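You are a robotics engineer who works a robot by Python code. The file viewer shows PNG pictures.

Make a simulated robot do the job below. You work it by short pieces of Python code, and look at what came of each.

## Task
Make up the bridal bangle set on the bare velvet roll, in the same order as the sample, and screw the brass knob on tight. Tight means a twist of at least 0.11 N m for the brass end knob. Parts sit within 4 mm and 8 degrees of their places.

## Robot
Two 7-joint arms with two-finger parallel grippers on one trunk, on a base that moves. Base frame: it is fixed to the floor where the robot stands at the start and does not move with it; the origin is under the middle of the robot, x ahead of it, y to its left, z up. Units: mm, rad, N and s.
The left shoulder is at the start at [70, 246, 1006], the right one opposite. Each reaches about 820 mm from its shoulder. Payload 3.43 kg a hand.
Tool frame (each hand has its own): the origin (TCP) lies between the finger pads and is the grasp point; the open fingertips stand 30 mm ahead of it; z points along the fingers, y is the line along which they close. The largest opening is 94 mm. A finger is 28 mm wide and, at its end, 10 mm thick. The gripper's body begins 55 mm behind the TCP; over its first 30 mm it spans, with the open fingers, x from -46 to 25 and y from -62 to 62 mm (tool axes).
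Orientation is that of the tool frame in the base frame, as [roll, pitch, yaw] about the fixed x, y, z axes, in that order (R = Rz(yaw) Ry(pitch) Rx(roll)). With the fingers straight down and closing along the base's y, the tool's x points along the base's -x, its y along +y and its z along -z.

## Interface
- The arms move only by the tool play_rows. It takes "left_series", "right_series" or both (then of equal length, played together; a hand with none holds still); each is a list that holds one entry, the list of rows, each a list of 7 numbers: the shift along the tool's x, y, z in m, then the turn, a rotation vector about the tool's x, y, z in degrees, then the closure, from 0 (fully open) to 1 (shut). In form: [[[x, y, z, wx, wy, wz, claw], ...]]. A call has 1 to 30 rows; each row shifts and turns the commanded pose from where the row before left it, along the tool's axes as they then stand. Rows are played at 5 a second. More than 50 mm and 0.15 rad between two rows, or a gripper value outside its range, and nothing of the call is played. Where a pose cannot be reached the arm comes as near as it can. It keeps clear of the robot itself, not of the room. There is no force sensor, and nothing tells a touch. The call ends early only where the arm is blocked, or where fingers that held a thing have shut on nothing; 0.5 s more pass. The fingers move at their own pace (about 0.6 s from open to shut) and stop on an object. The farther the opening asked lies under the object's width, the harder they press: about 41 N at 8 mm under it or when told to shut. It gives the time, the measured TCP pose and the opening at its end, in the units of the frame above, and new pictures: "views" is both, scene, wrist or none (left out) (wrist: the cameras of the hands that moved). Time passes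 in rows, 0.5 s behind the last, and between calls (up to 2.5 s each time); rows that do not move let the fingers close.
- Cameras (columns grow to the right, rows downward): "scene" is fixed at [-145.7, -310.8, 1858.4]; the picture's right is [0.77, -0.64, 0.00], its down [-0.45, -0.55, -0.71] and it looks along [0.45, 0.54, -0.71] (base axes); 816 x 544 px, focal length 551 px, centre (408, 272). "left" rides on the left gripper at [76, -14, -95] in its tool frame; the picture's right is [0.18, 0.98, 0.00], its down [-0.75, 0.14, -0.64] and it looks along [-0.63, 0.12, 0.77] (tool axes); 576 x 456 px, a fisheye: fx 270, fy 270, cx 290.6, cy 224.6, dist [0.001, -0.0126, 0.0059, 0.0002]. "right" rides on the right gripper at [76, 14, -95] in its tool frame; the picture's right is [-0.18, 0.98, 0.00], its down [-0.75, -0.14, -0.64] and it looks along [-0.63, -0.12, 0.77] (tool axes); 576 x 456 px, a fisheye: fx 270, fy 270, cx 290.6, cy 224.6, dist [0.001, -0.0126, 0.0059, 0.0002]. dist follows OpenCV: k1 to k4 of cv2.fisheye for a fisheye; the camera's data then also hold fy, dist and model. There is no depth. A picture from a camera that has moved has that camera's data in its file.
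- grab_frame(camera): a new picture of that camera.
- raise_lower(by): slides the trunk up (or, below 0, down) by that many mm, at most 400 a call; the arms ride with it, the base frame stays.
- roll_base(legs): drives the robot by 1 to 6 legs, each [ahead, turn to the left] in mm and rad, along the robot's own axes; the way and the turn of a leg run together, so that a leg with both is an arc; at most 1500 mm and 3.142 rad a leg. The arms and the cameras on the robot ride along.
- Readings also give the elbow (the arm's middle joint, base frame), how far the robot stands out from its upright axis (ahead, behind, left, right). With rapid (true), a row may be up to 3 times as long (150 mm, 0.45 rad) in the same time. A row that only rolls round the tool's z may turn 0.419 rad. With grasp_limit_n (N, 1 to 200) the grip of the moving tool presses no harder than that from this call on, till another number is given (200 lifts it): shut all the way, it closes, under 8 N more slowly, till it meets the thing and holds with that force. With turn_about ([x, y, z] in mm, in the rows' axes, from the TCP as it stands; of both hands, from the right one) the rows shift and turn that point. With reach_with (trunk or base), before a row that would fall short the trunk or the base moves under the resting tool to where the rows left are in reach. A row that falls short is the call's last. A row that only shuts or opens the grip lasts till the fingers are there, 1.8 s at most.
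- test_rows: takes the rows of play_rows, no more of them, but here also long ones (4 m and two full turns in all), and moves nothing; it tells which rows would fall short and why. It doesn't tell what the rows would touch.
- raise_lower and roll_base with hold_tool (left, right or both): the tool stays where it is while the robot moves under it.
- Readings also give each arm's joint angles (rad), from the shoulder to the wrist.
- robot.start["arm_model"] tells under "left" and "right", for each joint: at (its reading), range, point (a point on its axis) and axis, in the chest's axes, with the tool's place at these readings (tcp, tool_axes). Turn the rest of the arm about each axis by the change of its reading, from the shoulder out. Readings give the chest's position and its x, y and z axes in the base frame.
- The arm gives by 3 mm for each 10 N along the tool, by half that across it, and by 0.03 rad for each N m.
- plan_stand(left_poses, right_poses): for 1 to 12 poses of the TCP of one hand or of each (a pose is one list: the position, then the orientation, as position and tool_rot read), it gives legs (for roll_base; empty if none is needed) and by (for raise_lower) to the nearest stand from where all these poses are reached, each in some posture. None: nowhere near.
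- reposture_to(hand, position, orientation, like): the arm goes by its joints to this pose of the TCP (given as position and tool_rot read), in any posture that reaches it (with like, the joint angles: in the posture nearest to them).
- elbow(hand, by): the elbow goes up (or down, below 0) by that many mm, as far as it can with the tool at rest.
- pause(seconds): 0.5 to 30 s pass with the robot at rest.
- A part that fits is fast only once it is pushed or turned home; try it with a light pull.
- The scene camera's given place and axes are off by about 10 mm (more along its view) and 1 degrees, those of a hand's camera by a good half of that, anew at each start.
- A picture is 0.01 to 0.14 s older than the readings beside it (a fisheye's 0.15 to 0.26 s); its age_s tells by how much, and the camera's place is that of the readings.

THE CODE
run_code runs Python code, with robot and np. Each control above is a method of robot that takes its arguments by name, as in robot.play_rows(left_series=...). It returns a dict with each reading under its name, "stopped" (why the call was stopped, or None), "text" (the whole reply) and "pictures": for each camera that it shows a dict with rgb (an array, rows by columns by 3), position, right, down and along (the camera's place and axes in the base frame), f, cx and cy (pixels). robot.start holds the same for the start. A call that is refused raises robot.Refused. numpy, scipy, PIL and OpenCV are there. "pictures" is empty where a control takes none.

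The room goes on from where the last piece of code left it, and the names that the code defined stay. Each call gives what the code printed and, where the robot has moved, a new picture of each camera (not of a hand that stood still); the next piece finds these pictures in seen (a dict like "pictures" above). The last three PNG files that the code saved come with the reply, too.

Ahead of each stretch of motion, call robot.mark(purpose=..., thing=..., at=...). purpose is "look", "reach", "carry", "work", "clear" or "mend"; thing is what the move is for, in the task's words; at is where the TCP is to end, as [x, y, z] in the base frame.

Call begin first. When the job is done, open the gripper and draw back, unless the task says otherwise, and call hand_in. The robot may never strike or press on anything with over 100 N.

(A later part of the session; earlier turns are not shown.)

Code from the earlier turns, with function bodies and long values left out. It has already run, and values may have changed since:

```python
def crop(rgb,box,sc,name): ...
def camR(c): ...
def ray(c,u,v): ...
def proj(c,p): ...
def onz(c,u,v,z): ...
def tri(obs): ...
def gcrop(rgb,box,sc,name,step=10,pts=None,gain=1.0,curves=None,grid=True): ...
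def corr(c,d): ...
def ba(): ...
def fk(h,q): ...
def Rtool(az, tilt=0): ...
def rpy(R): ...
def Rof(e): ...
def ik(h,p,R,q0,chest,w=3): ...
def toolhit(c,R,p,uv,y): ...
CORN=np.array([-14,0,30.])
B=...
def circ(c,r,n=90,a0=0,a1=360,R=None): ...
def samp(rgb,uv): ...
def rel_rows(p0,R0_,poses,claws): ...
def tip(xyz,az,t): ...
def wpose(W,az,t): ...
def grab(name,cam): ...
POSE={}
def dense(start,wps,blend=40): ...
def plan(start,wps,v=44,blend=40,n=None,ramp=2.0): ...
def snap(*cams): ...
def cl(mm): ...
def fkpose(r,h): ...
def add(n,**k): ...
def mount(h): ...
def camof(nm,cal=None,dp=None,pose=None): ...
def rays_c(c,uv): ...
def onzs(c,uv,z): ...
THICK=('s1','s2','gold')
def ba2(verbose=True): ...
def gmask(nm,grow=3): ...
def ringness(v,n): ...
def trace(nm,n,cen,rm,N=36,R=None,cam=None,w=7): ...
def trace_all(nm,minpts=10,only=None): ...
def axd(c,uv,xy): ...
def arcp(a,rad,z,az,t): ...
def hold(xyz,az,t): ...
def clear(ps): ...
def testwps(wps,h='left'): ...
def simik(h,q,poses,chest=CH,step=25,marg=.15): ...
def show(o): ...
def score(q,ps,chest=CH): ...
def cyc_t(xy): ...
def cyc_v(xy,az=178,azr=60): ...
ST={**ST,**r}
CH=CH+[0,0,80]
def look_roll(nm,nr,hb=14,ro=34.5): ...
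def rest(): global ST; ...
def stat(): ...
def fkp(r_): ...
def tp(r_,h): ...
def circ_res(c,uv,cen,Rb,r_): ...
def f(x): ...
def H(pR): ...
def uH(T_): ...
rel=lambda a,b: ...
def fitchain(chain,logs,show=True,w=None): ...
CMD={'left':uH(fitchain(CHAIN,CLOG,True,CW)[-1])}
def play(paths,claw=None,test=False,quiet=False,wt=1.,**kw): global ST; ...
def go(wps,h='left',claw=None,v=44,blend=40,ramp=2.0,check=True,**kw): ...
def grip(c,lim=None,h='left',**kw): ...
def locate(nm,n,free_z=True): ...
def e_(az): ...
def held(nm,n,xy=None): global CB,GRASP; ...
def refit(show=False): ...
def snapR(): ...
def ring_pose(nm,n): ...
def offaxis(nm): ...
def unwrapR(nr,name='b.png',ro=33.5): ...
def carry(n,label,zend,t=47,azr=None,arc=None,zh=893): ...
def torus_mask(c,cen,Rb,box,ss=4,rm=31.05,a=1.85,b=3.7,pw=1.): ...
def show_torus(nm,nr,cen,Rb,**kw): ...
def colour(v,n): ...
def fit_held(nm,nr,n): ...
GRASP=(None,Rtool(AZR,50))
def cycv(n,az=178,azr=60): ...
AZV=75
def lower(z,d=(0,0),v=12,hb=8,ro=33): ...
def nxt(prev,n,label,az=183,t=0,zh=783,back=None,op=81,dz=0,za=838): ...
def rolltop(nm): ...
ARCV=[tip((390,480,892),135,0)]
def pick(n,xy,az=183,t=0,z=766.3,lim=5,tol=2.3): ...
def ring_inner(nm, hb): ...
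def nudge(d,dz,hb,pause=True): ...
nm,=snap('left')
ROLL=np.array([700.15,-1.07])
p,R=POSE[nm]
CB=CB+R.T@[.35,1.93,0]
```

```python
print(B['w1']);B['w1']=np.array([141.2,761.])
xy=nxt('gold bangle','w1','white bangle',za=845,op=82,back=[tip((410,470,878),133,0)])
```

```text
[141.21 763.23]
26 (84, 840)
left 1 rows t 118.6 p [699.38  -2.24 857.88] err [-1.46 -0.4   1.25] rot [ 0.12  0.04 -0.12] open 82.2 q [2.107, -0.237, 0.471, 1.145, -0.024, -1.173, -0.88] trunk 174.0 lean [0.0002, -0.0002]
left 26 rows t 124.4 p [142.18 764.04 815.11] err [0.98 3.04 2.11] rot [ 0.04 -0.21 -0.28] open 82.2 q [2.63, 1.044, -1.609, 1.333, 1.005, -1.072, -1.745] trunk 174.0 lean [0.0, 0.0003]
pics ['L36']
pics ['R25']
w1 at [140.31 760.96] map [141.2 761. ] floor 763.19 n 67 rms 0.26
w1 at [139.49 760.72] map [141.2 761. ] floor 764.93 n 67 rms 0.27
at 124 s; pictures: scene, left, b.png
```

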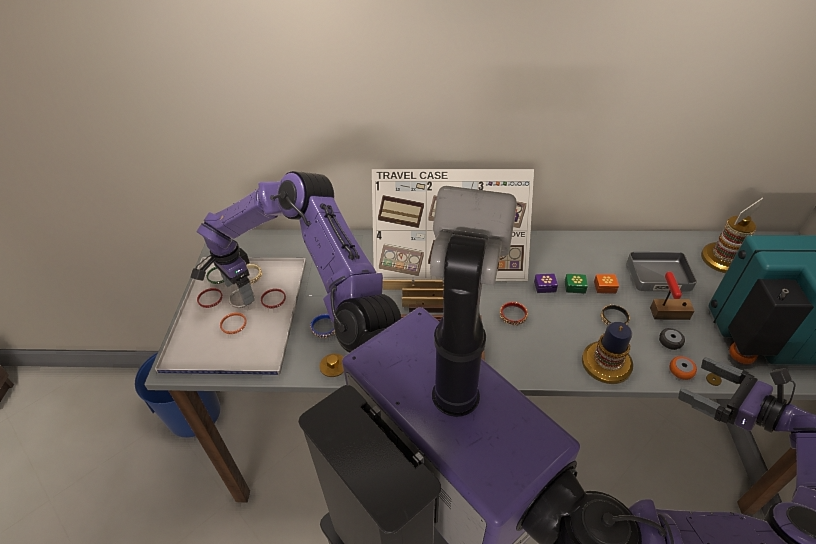

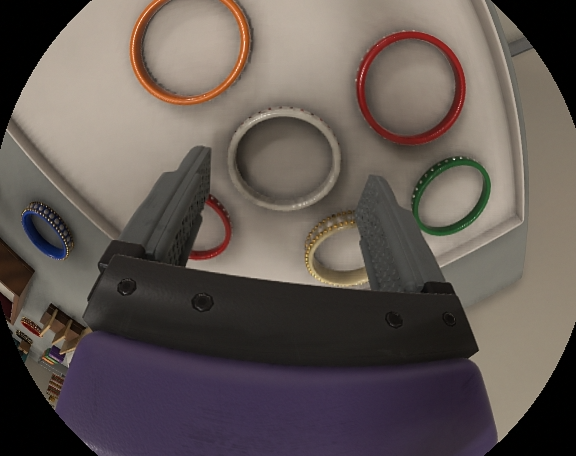

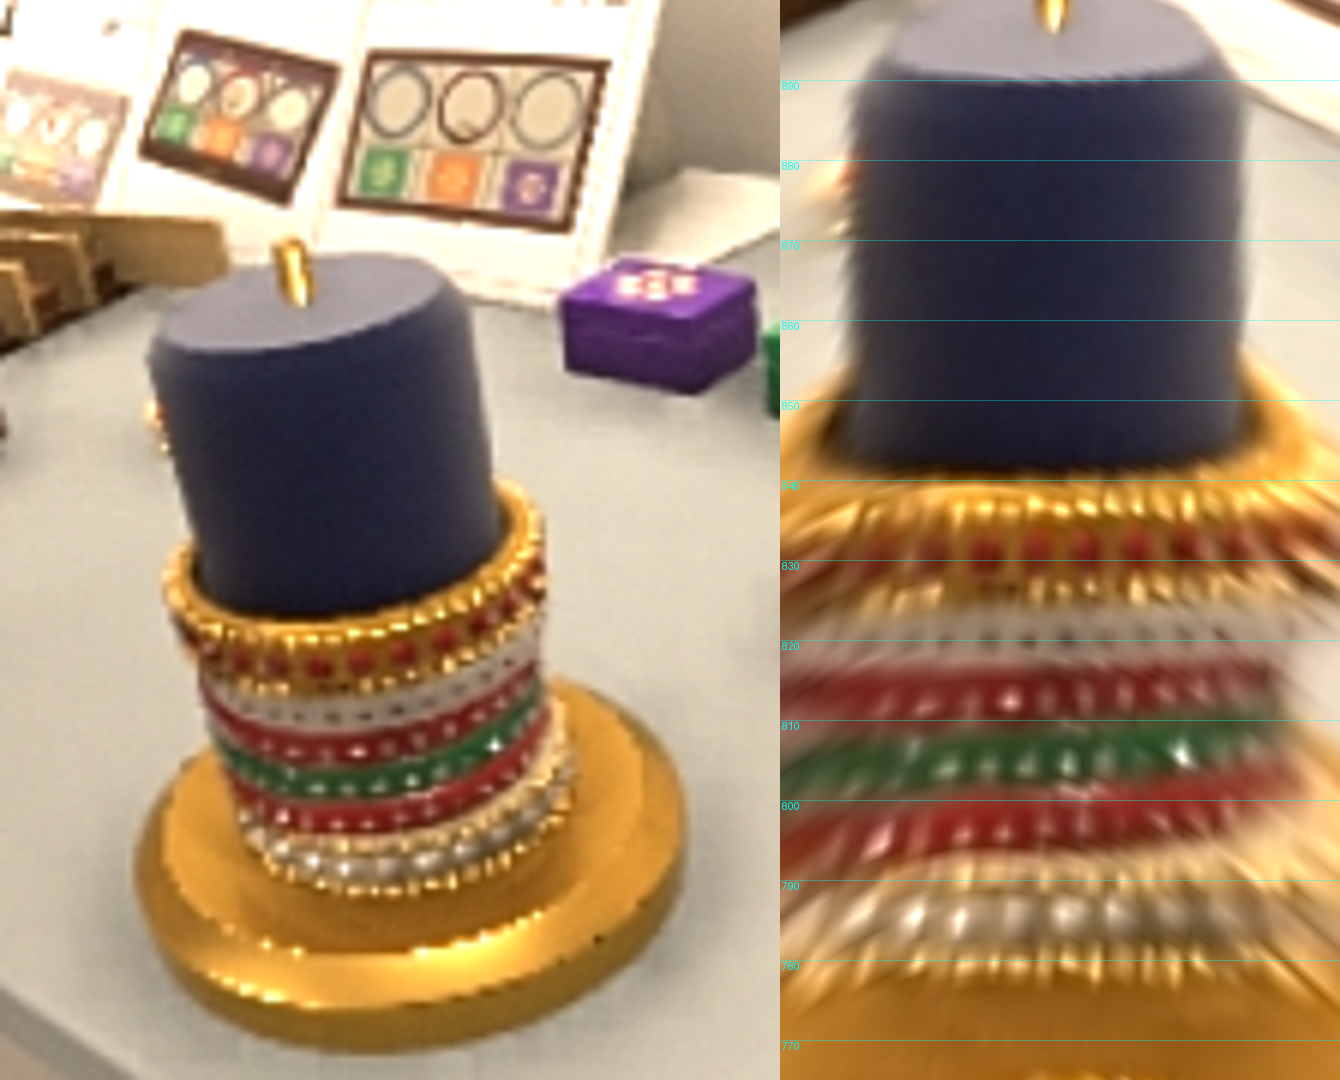

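```python
BIAS=np.array([-1.0,-.5])
def carry(n,label,zend,t=0,azr=None,arc=None,zh=893):
    global CB
    azr=azr or AZV;hb=14 if n in THICK else 8
    robot.mark(purpose='carry',thing=label+' onto the velvet roll',at=hold((*ROLL,zend),azr,t)[0].tolist())
    p,R=CMD['left'];ps=plan(CMD['left'],[(p+[0,0,80],R)]+(ARCV if arc is None else arc)+[hold((*(ROLL-BIAS),938),azr,t),hold((*(ROLL-BIAS),zh),azr,t)],v=46,blend=32,ramp=3)
    print(len(ps),clear(ps));assert len(ps)<=30 and clear(ps)[0]>40 and play({'left':ps},test=True)
    play({'left':ps},wt=.6);rest()
    nm,=snap('left');nr=snapR();b=ring_inner(nm,hb);p,R=POSE[nm];CB=CB+R.T@np.r_[b-(p+R@CB)[:2],0]
    off=b-rolltop(nm);err=(p-CMD['left'][0])[:2];d=-(off+.6*(BIAS-err));print('off',off,'err',err,'correction',d)
    look_roll(nm,nr,hb,34.5 if hb>10 else 33);return d
pick('w1',np.array([140.8,761.]),z=766.3)
assert np.abs(CB[:2]).max()<3.5
CB[0]-=.8
d=carry('w1','white bangle',839,arc=[tip((420,480,893),132,0)])
```

```text
left 4 rows t 125.7 p [142.24 761.32 796.57] err [2.33 2.74 1.92] rot [ 0.08 -0.21 -0.21] open 82.2 q [2.623, 1.075, -1.581, 1.332, 0.993, -1.026, -1.763] trunk 174.0 lean [0.0001, 0.0001]
tip err [1.55 0.36 0.27]
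left 1 rows t 127.1 p [142.36 761.29 796.21] err [2.45 2.71 1.56] rot [ 0.08 -0.21 -0.21] open 67.5 q [2.623, 1.075, -1.581, 1.332, 0.993, -1.026, -1.763] trunk 174.0 lean [0.0001, 0.0001]
pics ['L37']
w1 at [140.14 760.96] map [141.2 761. ] floor 765.01 n 47 rms 0.25
CB [ 2.34 -0.26 31.2 ]
27 (81, 849)
left 27 rows t 133.0 p [699.26  -1.92 923.22] err [-1.34  0.1  -0.97] rot [ 0.37 -0.07 -0.05] open 67.5 q [2.241, -0.236, 0.475, 1.152, 0.098, -1.3, -0.871] trunk 174.0 lean [0.0002, -0.0003]
t 133.5 [699.25  -1.22 922.67] fk [699.14  -1.66 922.4 ] [132.8, -0.6, 1087.5] [0.0002, -0.0002, 1.0]
pics ['L38']
pics ['R26']
bore centre [699.7    1.07  28.6 ] minus model [-0.13  0.63] mad 0.22
stud px [288.05 179.13] area 195 -> [699.68  -0.92]
off [0.03 1.98] err [-1.36  0.8 ] correction [-0.24 -1.2 ]
bangle bottom [699.7    1.07 891.48] off axis [-0.45  2.14]
at 133 s; pictures: scene, left, a.png
```

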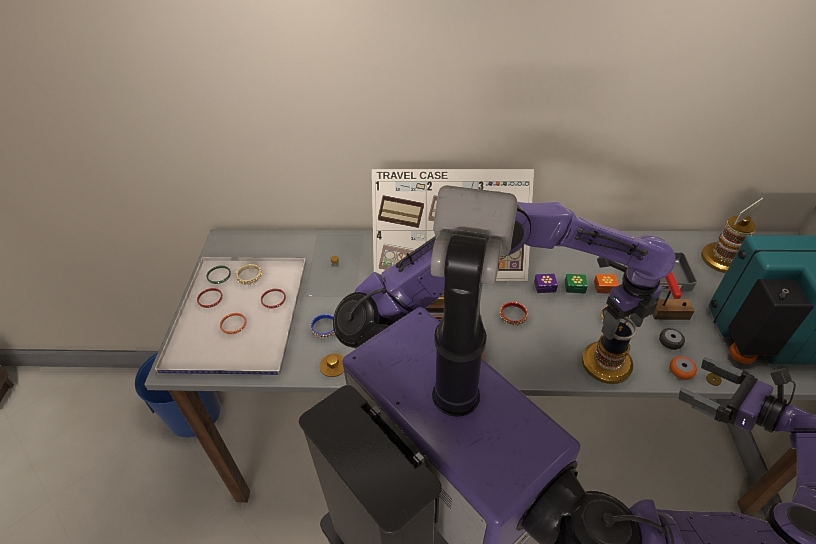

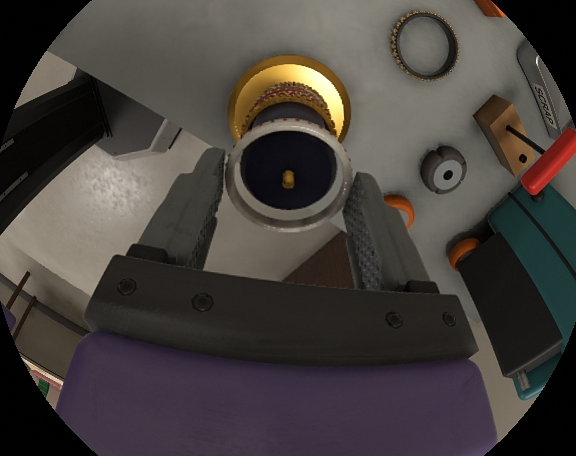

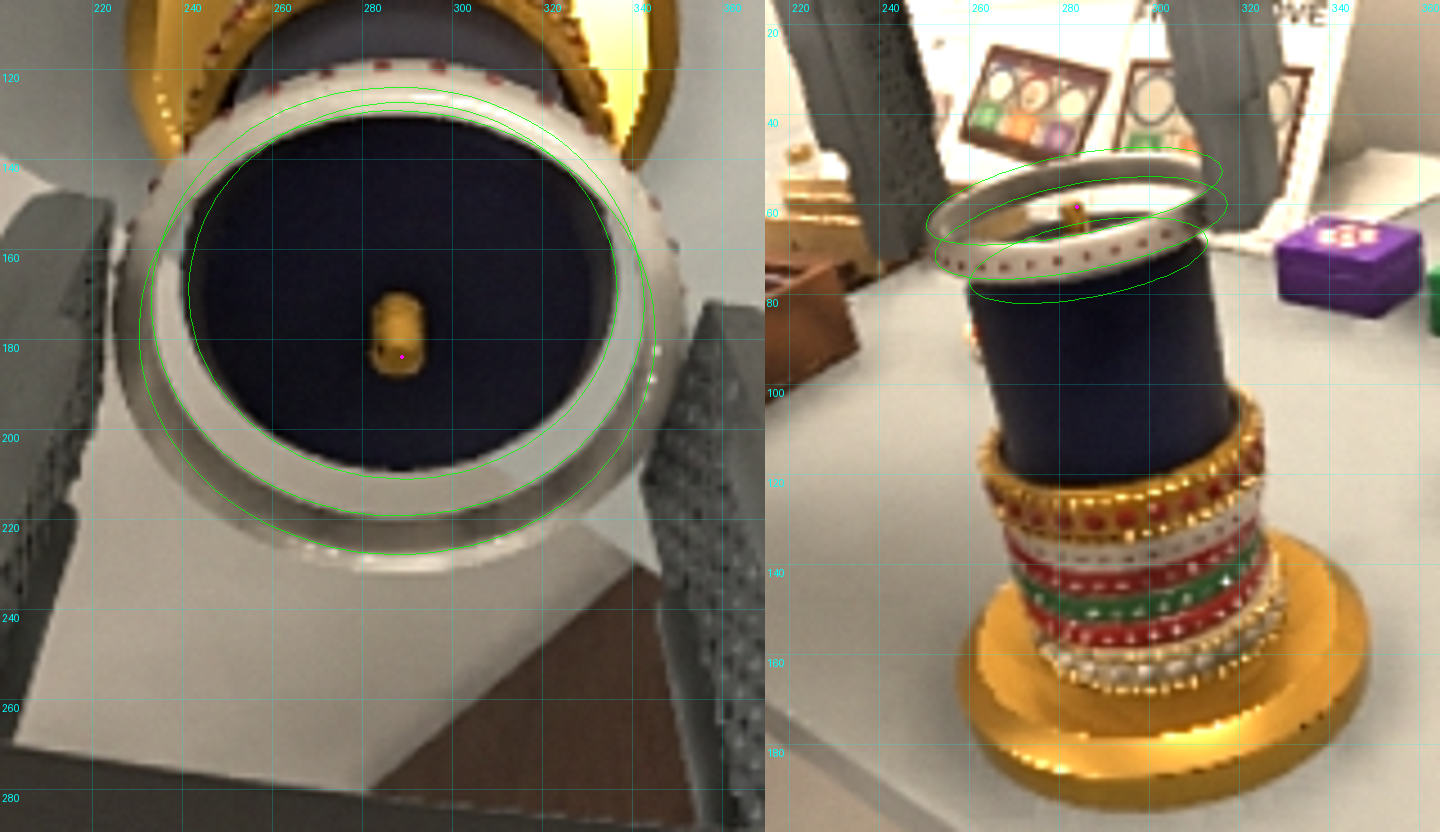

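```python
lower(839.0,(-.2,-1.5))
```

```text
left 8 rows t 135.5 p [699.73  -3.44 869.17] err [-0.68  0.08 -1.03] rot [ 0.35 -0.1   0.03] open 67.5 q [2.126, -0.234, 0.483, 1.145, -0.021, -1.197, -0.862] trunk 174.0 lean [0.0002, -0.0001]
pics ['L39']
pics ['R27']
bangle bottom [700.2   -1.16 837.98] off axis [ 0.05 -0.09]
at 135 s; pictures: scene, left, a.png
```

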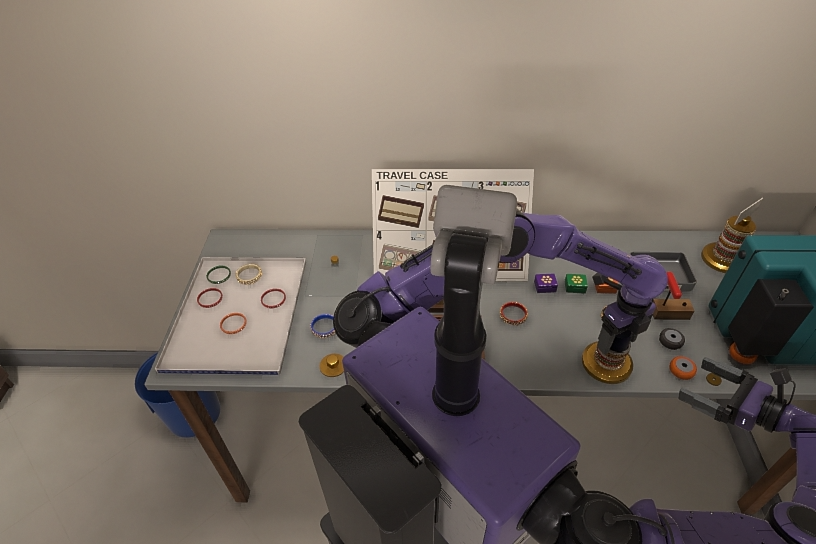

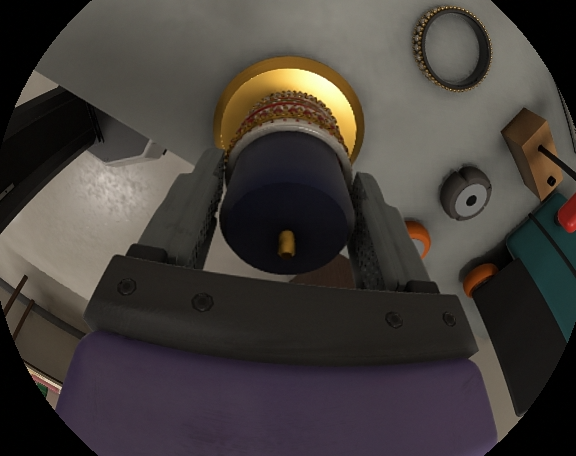

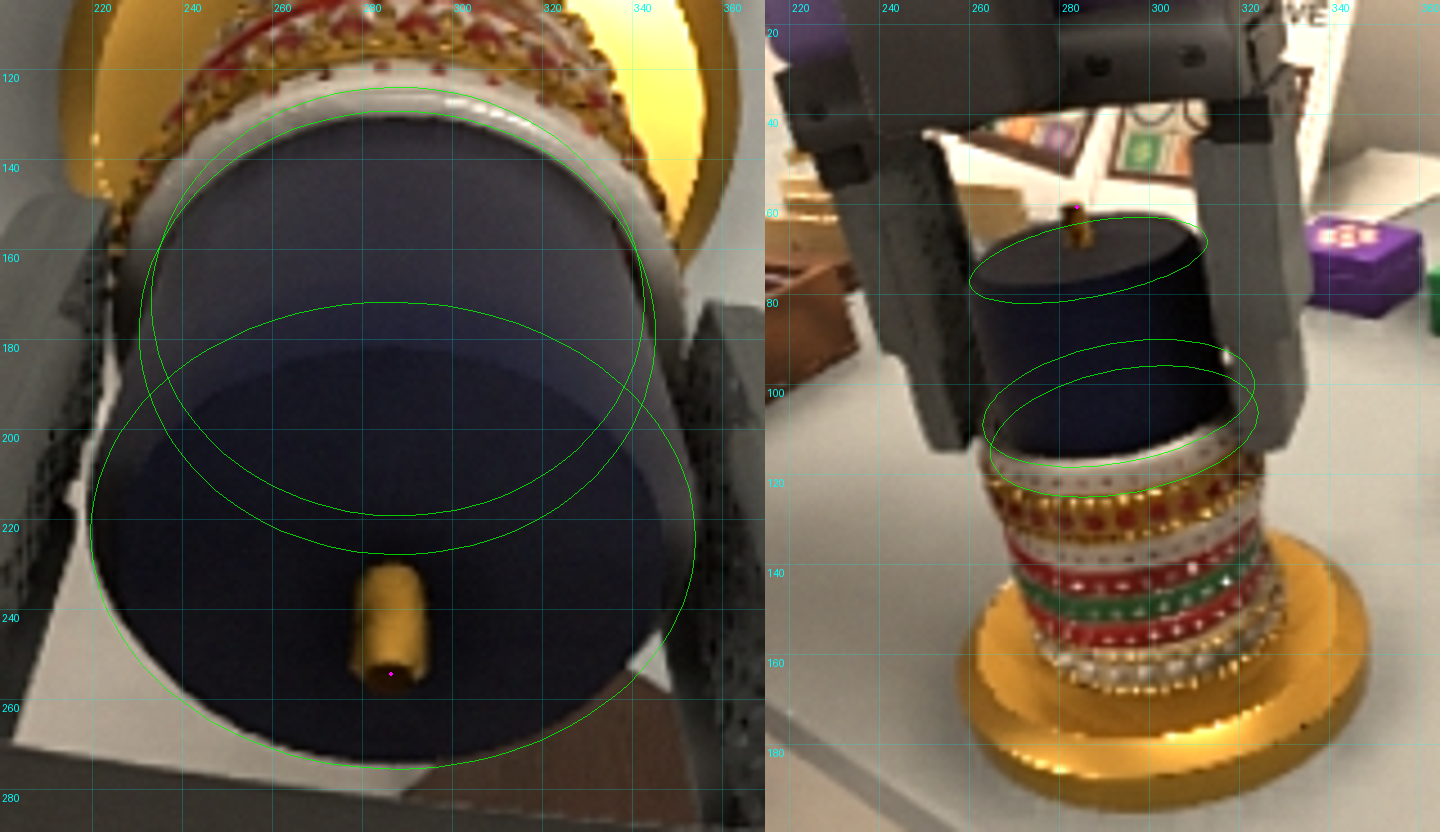

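```python
xy=nxt('white bangle','r1','red bangle',za=845,op=81,back=[tip((420,470,878),133,0)])
assert np.abs(xy-B['r1']).max()<3
pick('r1',(xy+B['r1'])/2-[.6,0],z=766.3)
assert np.abs(CB[:2]).max()<3.5
d=carry('r1','red bangle',847,arc=[tip((420,480,893),132,0)])
```

```text
24 (75, 836)
left 1 rows t 136.0 p [699.83  -3.41 868.78] err [-0.57  0.11 -1.42] rot [ 0.37 -0.07  0.02] open 80.7 q [2.124, -0.234, 0.483, 1.143, -0.021, -1.199, -0.862] trunk 174.0 lean [0.0002, -0.0002]
left 24 rows t 141.6 p [206.01 708.14 812.8 ] err [ 0.64  4.07 -0.2 ] rot [-0.08 -0.03 -0.26] open 80.7 q [2.684, 0.84, -1.461, 1.642, 0.808, -0.838, -1.691] trunk 174.0 lean [0.0001, 0.0]
pics ['L40']
pics ['R28']
r1 at [203.71 703.23] map [205.37 704.07] floor 764.85 n 66 rms 0.52
r1 at [203.63 703.21] map [205.37 704.07] floor 765.0 n 66 rms 0.52
left 4 rows t 142.7 p [205.37 704.26 796.58] err [2.19 3.56 0.78] rot [-0.05 -0.06 -0.28] open 80.7 q [2.683, 0.871, -1.443, 1.646, 0.801, -0.792, -1.714] trunk 174.0 lean [0.0001, 0.0002]
tip err [1.5  0.59 0.28]
left 1 rows t 144.6 p [205.25 703.77 795.77] err [ 2.07  3.06 -0.03] rot [-0.16 -0.05 -0.36] open 67.5 q [2.683, 0.873, -1.442, 1.646, 0.799, -0.791, -1.714] trunk 174.0 lean [0.0001, 0.0001]
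pics ['L41']
r1 at [204.17 703.7 ] map [205.37 704.07] floor 764.98 n 50 rms 0.5
CB [ 1.1   0.06 30.76]
25 (78, 845)
left 25 rows t 150.1 p [698.    -3.58 924.03] err [-2.72 -1.99  0.27] rot [ 0.07 -0.14 -0.16] open 67.5 q [2.238, -0.218, 0.503, 1.161, 0.063, -1.3, -0.853] trunk 174.0 lean [0.0002, -0.0002]
t 150.6 [698.23  -3.63 924.45] fk [697.91  -3.81 924.56] [131.9, -0.3, 1086.2] [0.0002, -0.0002, 1.0]
pics ['L42']
pics ['R29']
bore centre [698.54  -2.2   28.67] minus model [-0.2   0.38] mad 0.16
stud px [290.8  173.89] area 183 -> [700.35  -1.37]
off [-1.81 -0.83] err [-2.49 -2.03] correction [ 0.92 -0.09]
bangle bottom [698.54  -2.2  893.69] off axis [-1.61 -1.13]
at 151 s; pictures: scene, left, b.png, a.png
```

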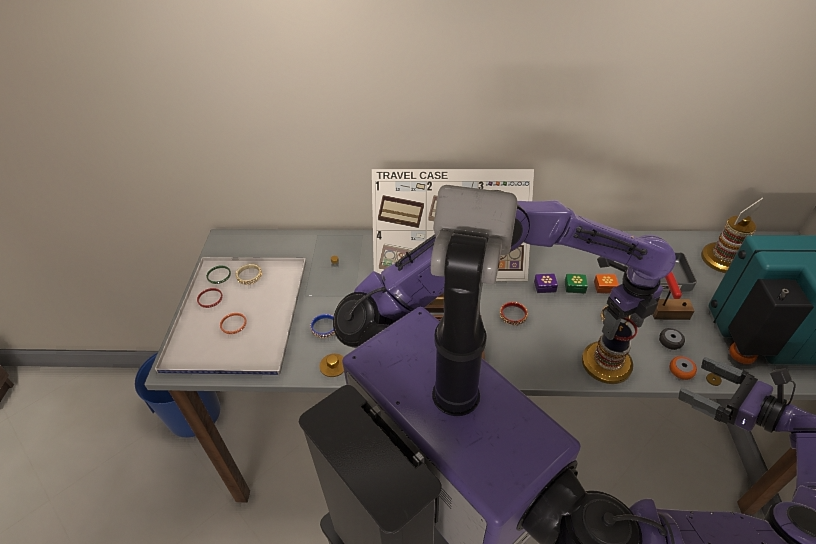

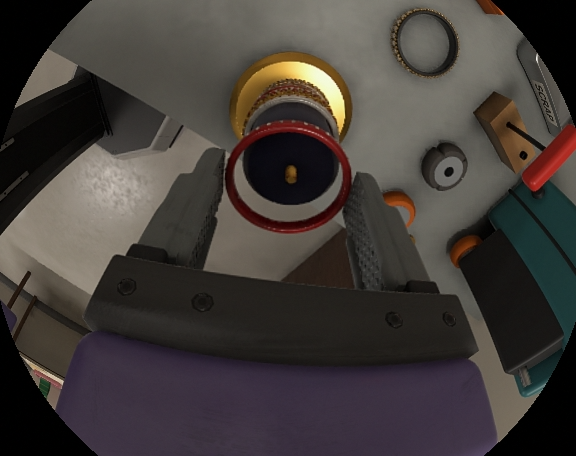

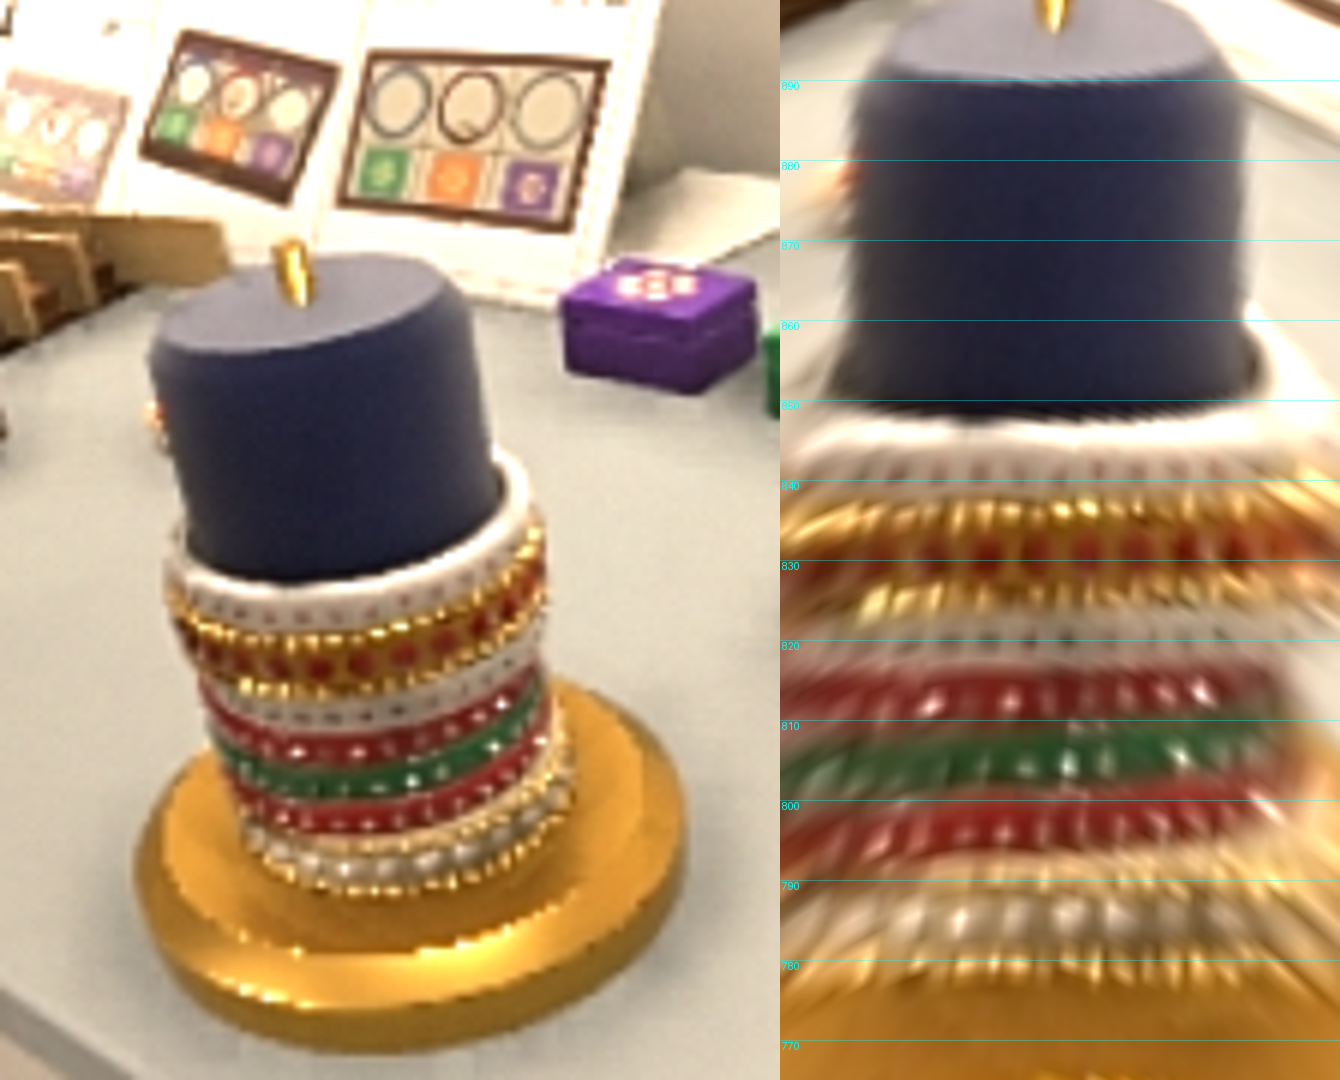

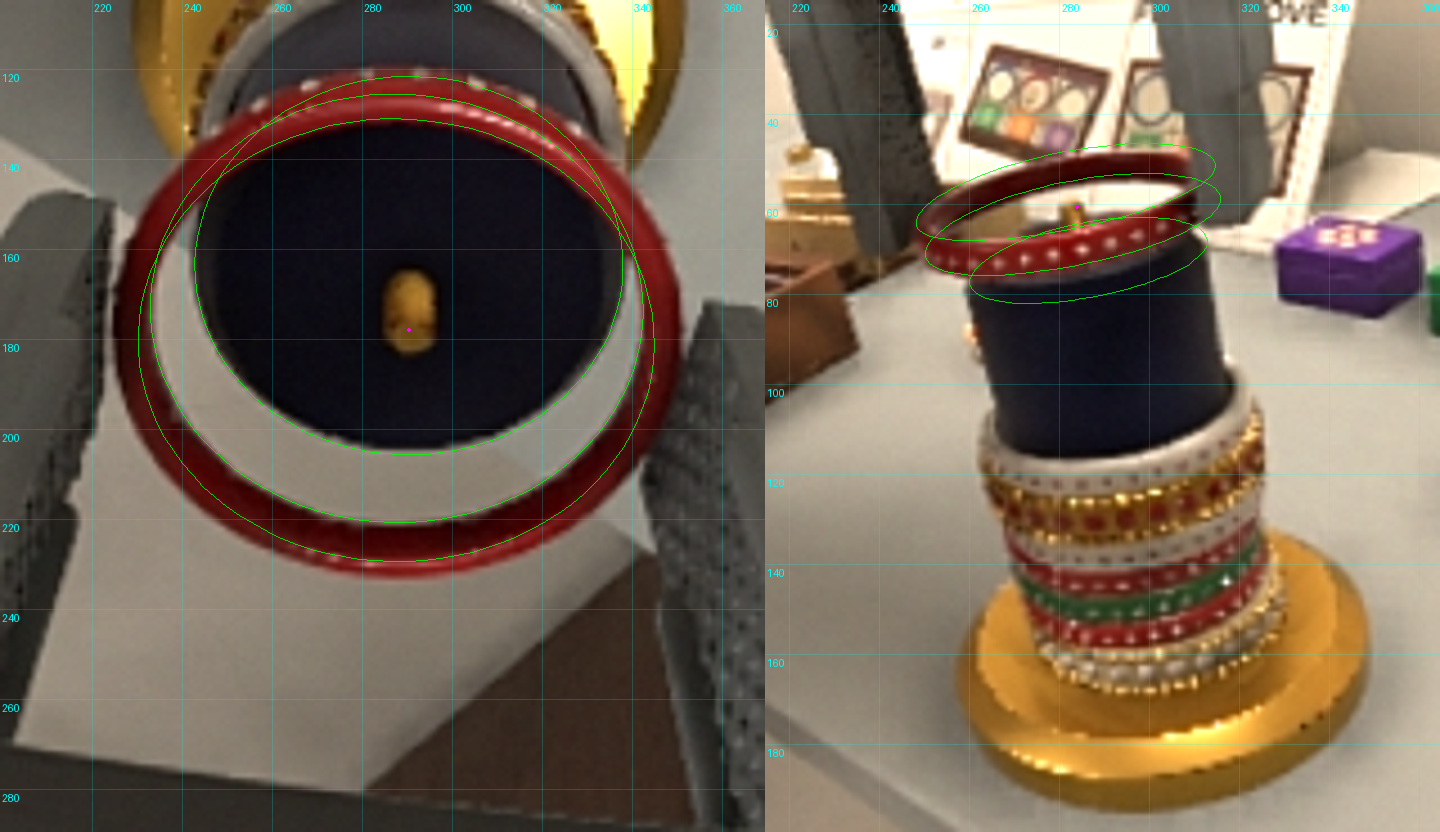

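```python
lower(846.5,(1.4,.5))
p,R=CMD['left']
for az,t in((183,0),(100,0),(100,8),(100,12),(100,16)):
    w_=[(p+[0,0,82],R),tip((420,470,878),(az+75)/2,t/2),tip((*B['g2'],845),az,t),tip((*B['g2'],765),az,t),tip((*B['g2'],845),az,t),tip((410,480,893),(az+75)/2,t),tip((*ROLL,938),AZV,t),tip((*ROLL,855),AZV,t)]
    print(az,t);testwps(w_);show(simik('left',ST['left_joint angles'],w_,CH)[3:4])
```

```text
left 7 rows t 152.5 p [701.93  -0.5  877.13] err [-0.19  0.59 -0.14] rot [ 0.09 -0.08 -0.17] open 67.5 q [2.147, -0.236, 0.466, 1.147, 0.017, -1.206, -0.887] trunk 174.0 lean [-0.0002, -0.0003]
pics ['L43']
pics ['R30']
bangle bottom [702.21   0.95 846.36] off axis [2.06 2.02]
183 0
left hand would fall short: row 3, 4, 5 (row 3: the arm is stretched; short by 17.0 mm and 0.035 rad; another posture of the arm reaches the last pose; with reach_with the robot looks for a place from which the rows are in reach)
[ 2.3   1.84 -2.14  0.03  1.95 -1.75 -1.07] 19.3 [ 117.  519. 1031.]
100 0
left hand would fall short: row 3, 4, 5 (row 3: the arm is stretched; short by 17.0 mm and 0.0 rad; another posture of the arm reaches the last pose; with reach_with the robot looks for a place from which the rows are in reach)
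[ 2.97  1.86  1.28  0.48 -1.97 -1.98 -2.16] 373.7 [ 201.  532. 1030.]
100 8
left hand would fall short: row 4 (row 4: the arm is stretched; short by 21.0 mm and 0.0 rad; another posture of the arm reaches the last pose; with reach_with the robot looks for a place from which the rows are in reach)
[ 2.97  1.64 -2.57  0.31  1.49 -1.46 -2.79] 36.3 [ 172.  534. 1054.]
100 12
every row is in reach
[ 2.9   1.48 -1.78  0.52  0.81 -1.15 -2.87] 0.5 [ 196.  537. 1084.]
100 16
every row is in reach
[ 2.62  2.17  1.56  0.73 -2.16 -1.7  -2.37] 0.5 [134. 502. 966.]
at 152 s; pictures: scene, left, a.png
```

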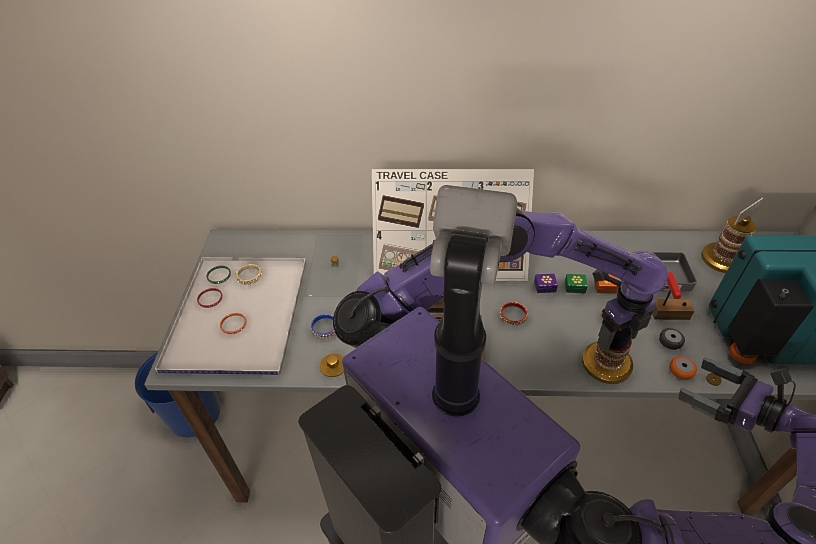

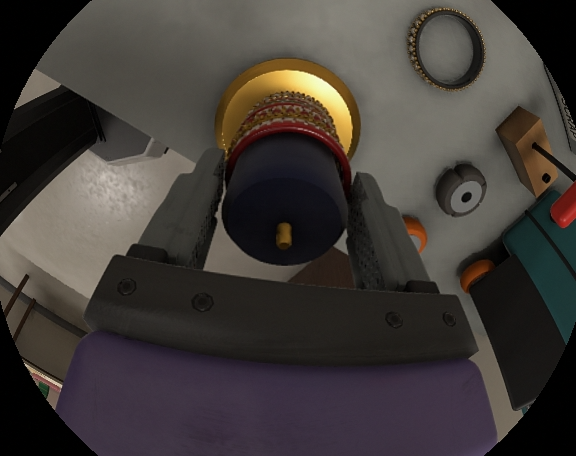

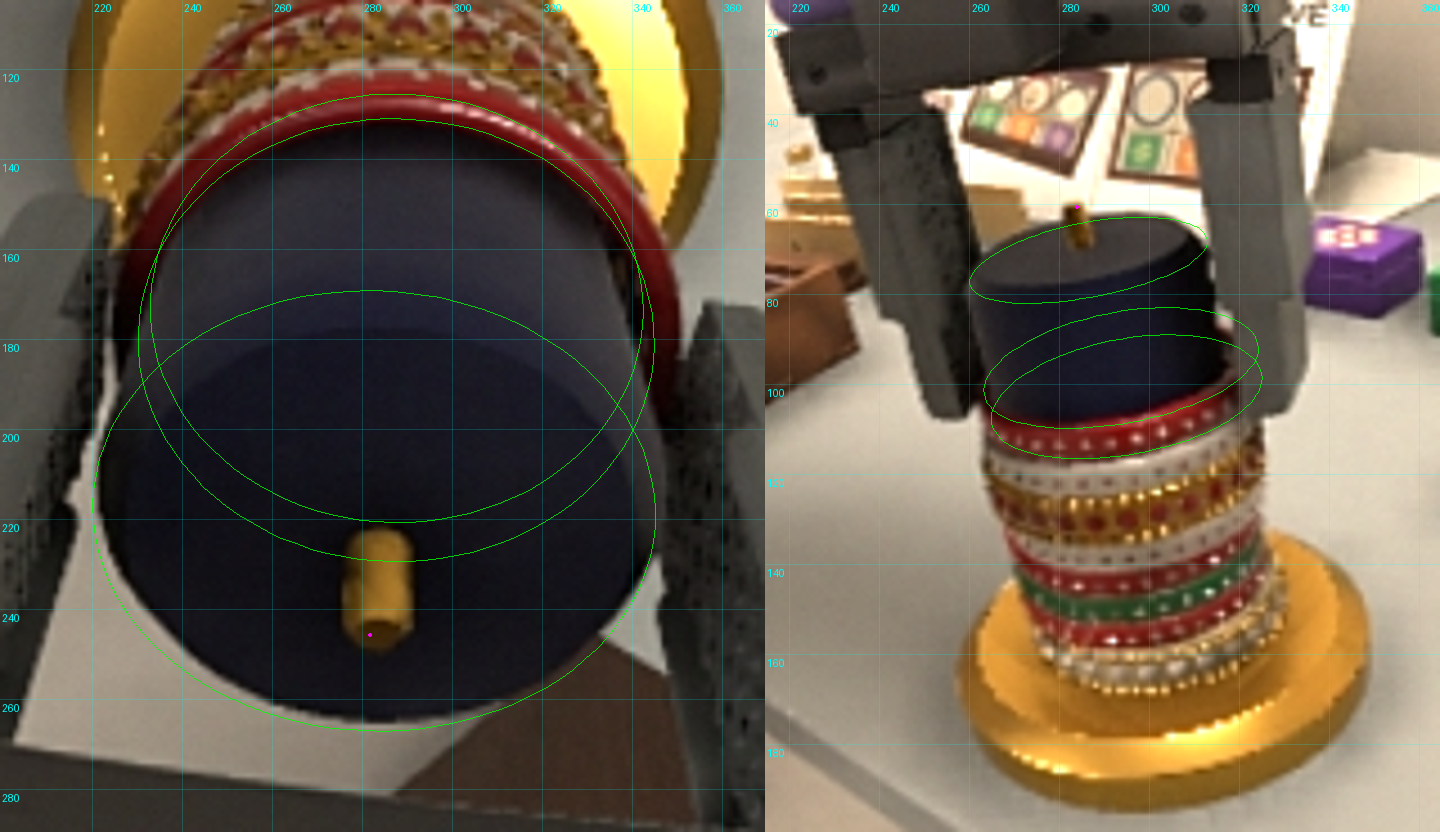

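```python
for az,t in((108,18),(108,22)):
  for bk in (tip((420,470,872),100,t),tip((400,500,872),115,t)):
    g=B['g2']-5*e_(az)
    w_=[(p+[0,0,82],R),bk,tip((*g,840),az,t),tip((*g,764),az,t),tip((*g,845),az,t),tip((400,500,893),100,t),tip((*ROLL,938),AZV,t),tip((*ROLL,855),AZV,t),tip((*ROLL,928),AZV,t),tip((420,470,878),133,0),tip((*B['r2'],845),183,0),tip((*B['r2'],765),183,0)]
    print(az,t,clear(plan(CMD['left'],w_[:4])),clear(plan(w_[3],w_[4:8])));testwps(w_);testwps(w_[:4]+[tip((*g,764),az-12,t)]);show(simik('left',ST['left_joint angles'],w_,CH)[3:4])
```

```text
108 18 (54, 846) (61, 865)
every row is in reach
every row is in reach
[ 2.88  1.32 -1.64  0.85  0.57 -0.82 -2.82] 0.5 [ 212.  534. 1130.]
108 18 (53, 848) (61, 865)
every row is in reach
every row is in reach
[ 2.88  1.32 -1.64  0.85  0.57 -0.82 -2.82] 0.5 [ 212.  534. 1130.]
108 22 (55, 848) (62, 867)
every row is in reach
every row is in reach
[ 2.88  1.26 -1.62  0.97  0.5  -0.66 -2.86] 0.5 [ 217.  531. 1145.]
108 22 (54, 850) (62, 867)
every row is in reach
every row is in reach
[ 2.88  1.26 -1.62  0.97  0.5  -0.66 -2.86] 0.5 [ 217.  531. 1145.]
at 152 s; pictures: scene
```

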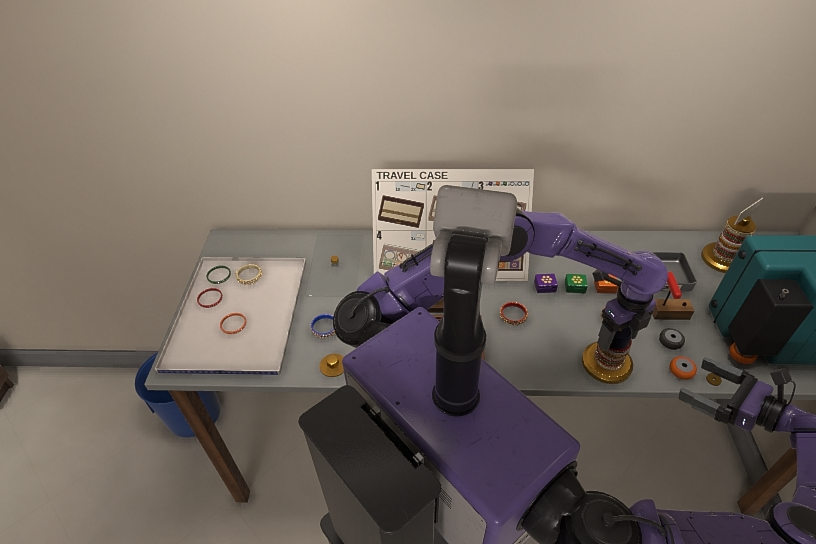

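```python
TB=np.array([1.5,2.8,1.0])
def nxt(prev,n,label,az=183,t=0,zh=783,back=None,op=81,za=845,aim=(0,0),op2=None):
    p,R=CMD['left'];low=(p+np.array([[-14,0,30],[14,0,30]])@R.T)[:,2].min();up=(p+[0,0,928-low],R);g=B[n]+aim-TB[:2]
    wps=[up]+back+[tip((*g,za),az,t),tip((*g,zh),az,t)]
    ps=plan((p,R),wps,v=47,blend=30,ramp=2.5);print(len(ps),clear(ps))
    assert len(ps)<=30 and clear(ps)[0]>40 and (n=='knob' or clear(ps)[1]>830) and play({'left':ps},test=True)
    robot.mark(purpose='clear',thing=prev,at=up[0].tolist())
    grip(cl(op),wt=.5);assert ST['left_opening']>77
    robot.mark(purpose='reach',thing=label,at=tip((*g,zh-17),az,t)[0].tolist())
    play({'left':ps},claw=None if op2 is None else {'left':[cl(op)]*6+[cl(op2)]*(len(ps)-6)},wt=.6);nm,=snap('left');nr=snapR();unwrapR(nr)
    if n!='knob':locate(nm,n);return locate(nm,n,False)
xy=nxt('red bangle','g2','green bangle',az=108,t=18,back=[tip((410,485,875),108,18)],aim=-5*e_(108),op=80)
```

```text
28 (58, 849)
left 1 rows t 153.3 p [701.9   -0.65 877.05] err [-0.22  0.45 -0.21] rot [ 0.14 -0.07 -0.22] open 80.5 q [2.145, -0.237, 0.466, 1.143, 0.017, -1.21, -0.887] trunk 174.0 lean [0.0001, -0.0002]
left 28 rows t 159.4 p [137.31 882.73 816.17] err [2.77 2.38 0.31] rot [ 0.2  -0.06 -0.14] open 80.5 q [2.752, 1.264, -1.606, 0.892, 0.702, -0.85, -2.873] trunk 174.0 lean [0.0001, 0.0003]
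pics ['L44']
pics ['R31']
g2 at [134.28 883.76] map [135.74 884.06] floor 764.44 n 72 rms 0.65
g2 at [134.3  883.91] map [135.74 884.06] floor 764.99 n 72 rms 0.61
at 159 s; pictures: scene, left, b.png
```

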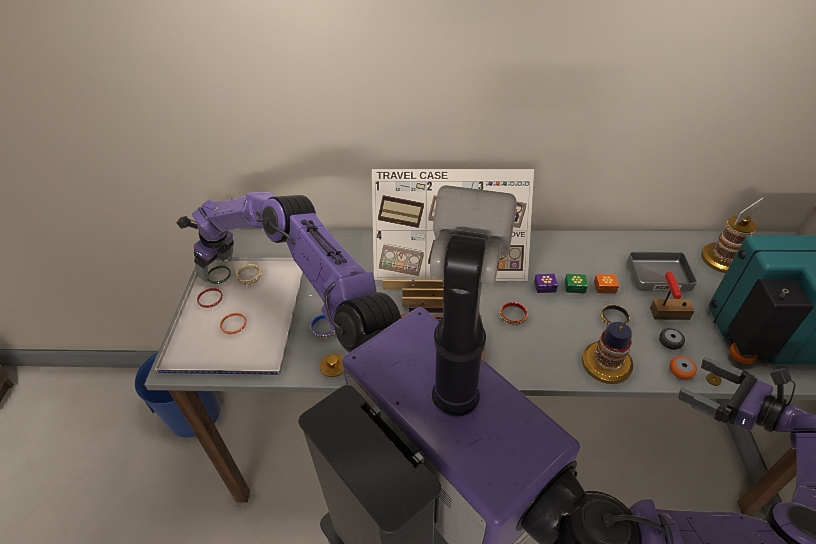

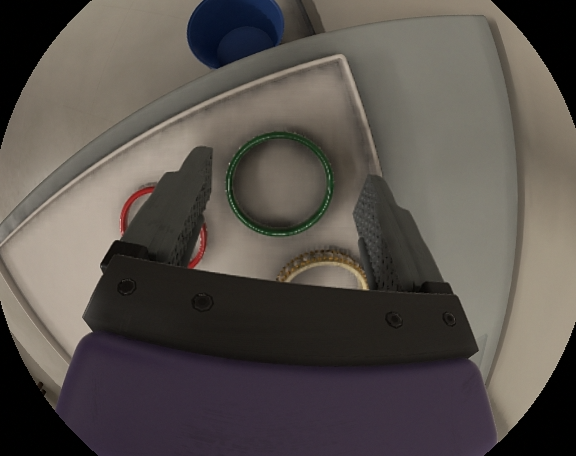

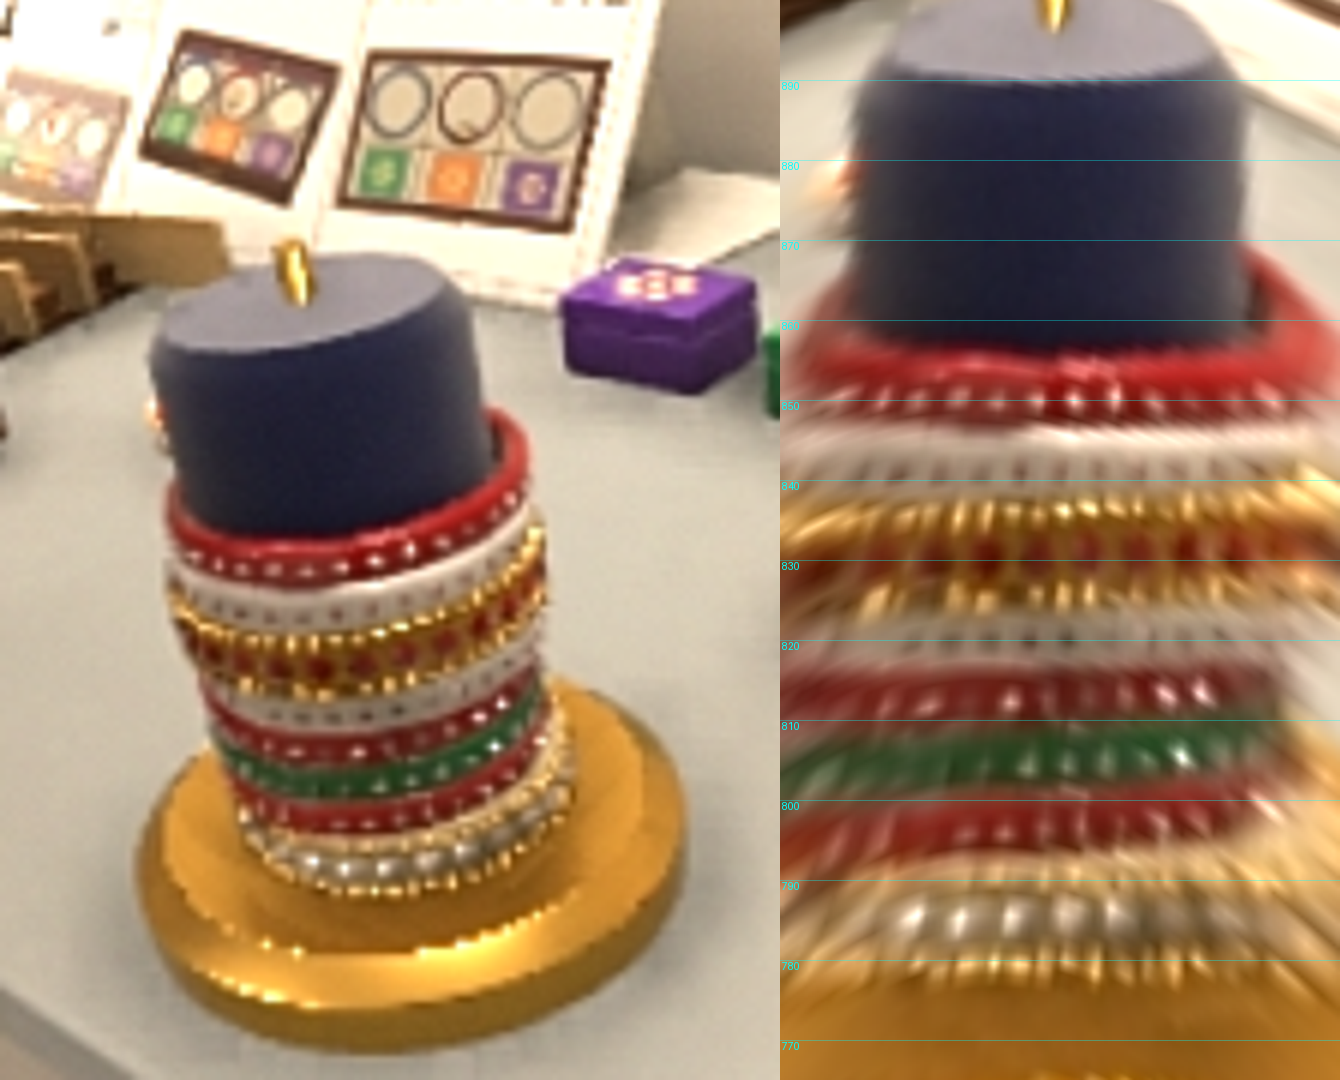

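```python
def pick(n,xy,az=183,t=0,z=766.3,lim=5,tol=2.3):
    e=tp(ST,'left')[0]-CMD['left'][0];c=.4*e+.6*np.array([2.2,2.5,1.2])
    go([tip(np.r_[xy,z]-c,az,t)],v=8,ramp=1.5,check=False)
    p,R=tp(ST,'left');e=p+R@(CORN if t else np.array([0,0,30.]))-np.r_[xy,z];print('tip err',e)
    assert np.abs(e).max()<tol
    grip(1,lim);assert 64<ST['left_opening']<73
    nm,=snap('left');held(nm,n);CB[1]=.15
pick('g2',np.array([134.6,883.9])-4.5*e_(108),az=108,t=18,z=765.6)
s_=(GRASP[1]@(CB-CORN))[:2]@e_(108);print('centre ahead of corner',s_);assert 1.5<s_<8
BIAS=np.array([-.7,-.1])
d=carry('g2','green bangle',855,t=18,arc=[tip((400,500,893),100,18)])
```

```text
left 4 rows t 160.5 p [135.84 883.9  797.95] err [3.53 2.89 0.33] rot [ 0.2  -0.08 -0.14] open 80.5 q [2.744, 1.314, -1.583, 0.853, 0.682, -0.831, -2.868] trunk 174.0 lean [0.0001, 0.0001]
tip err [ 1.14  0.55 -0.52]
left 1 rows t 162.6 p [135.11 884.9  798.15] err [2.8  3.88 0.54] rot [ 0.21 -0.03 -0.11] open 67.1 q [2.742, 1.319, -1.583, 0.843, 0.681, -0.836, -2.862] trunk 174.0 lean [0.0001, 0.0001]
pics ['L45']
g2 at [135.03 883.83] map [135.74 884.06] floor 765.0 n 47 rms 0.44
CB [-11.3   -0.46  31.18]
centre ahead of corner 2.938252421343077
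29 (66, 868)
29 rows: left hand would fall short: row 15 (row 15: the arm would meet the robot's body; short by 29.0 mm and 0.017 rad; another posture of the arm reaches the last pose; with reach_with the robot looks for a place from which the rows are in reach)
Traceback (most recent call last):
  File "code65", line 12, in <module>
    d=carry('g2','green bangle',855,t=18,arc=[tip((400,500,893),100,18)])
  File "code59", line 8, in carry
    print(len(ps),clear(ps));assert len(ps)<=30 and clear(ps)[0]>40 and play({'left':ps},test=True)
                                    ^^^^^^^^^^^^^^^^^^^^^^^^^^^^^^^^^^^^^^^^^^^^^^^^^^^^^^^^^^^^^^^
AssertionError
at 163 s; pictures: scene, left
```

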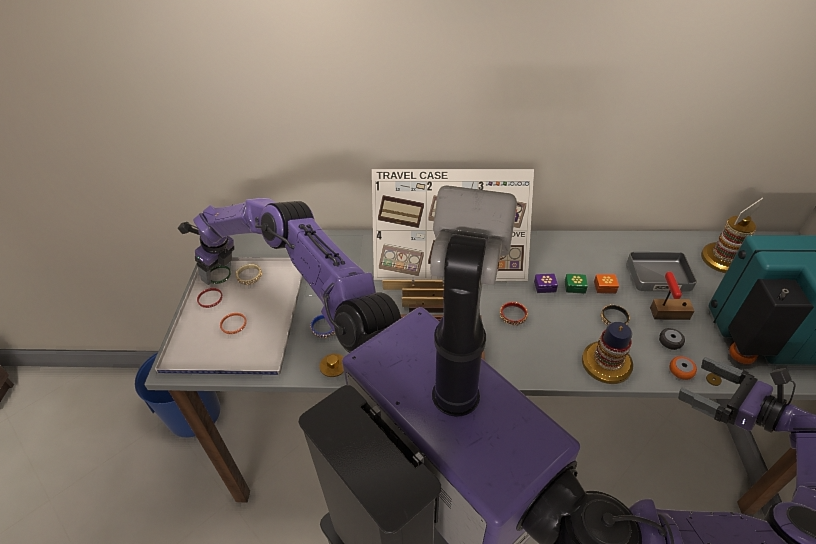

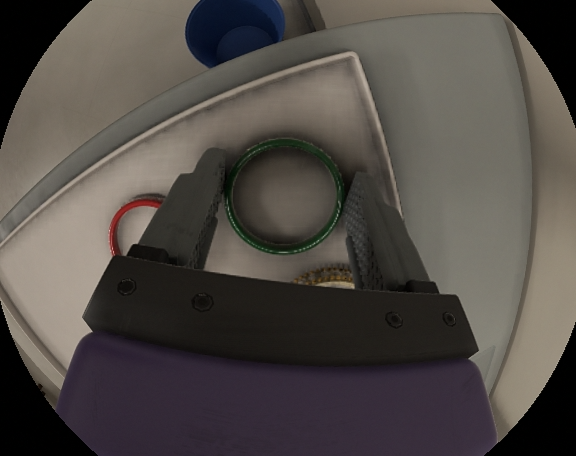

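```python
p,R=CMD['left'];good=None
for arc in ([tip((380,580,900),130,18),tip((570,370,915),110,18)],[tip((400,545,900),130,18)],[tip((390,590,915),130,18),tip((590,380,925),110,18)]):
    ps=plan(CMD['left'],[(p+[0,0,80],R)]+arc+[hold((*(ROLL-BIAS),938),AZV,18),hold((*(ROLL-BIAS),893),AZV,18)],v=46,blend=32,ramp=3)
    ok=len(ps)<=30 and play({'left':ps},test=True);print(len(ps),clear(ps),ok)
    if ok and clear(ps)[0]>45 and good is None:good=arc
d=carry('g2','green bangle',855,t=18,arc=good) if good else None
```

```text
29 (44, 877) True
29 rows: left hand would fall short: row 14 (row 14: the arm would meet the robot's body; short by 12.0 mm and 0.017 rad; another posture of the arm reaches the last pose; with reach_with the robot looks for a place from which the rows are in reach)
29 (46, 878) False
29 (40, 891) True
at 163 s; pictures: scene
```

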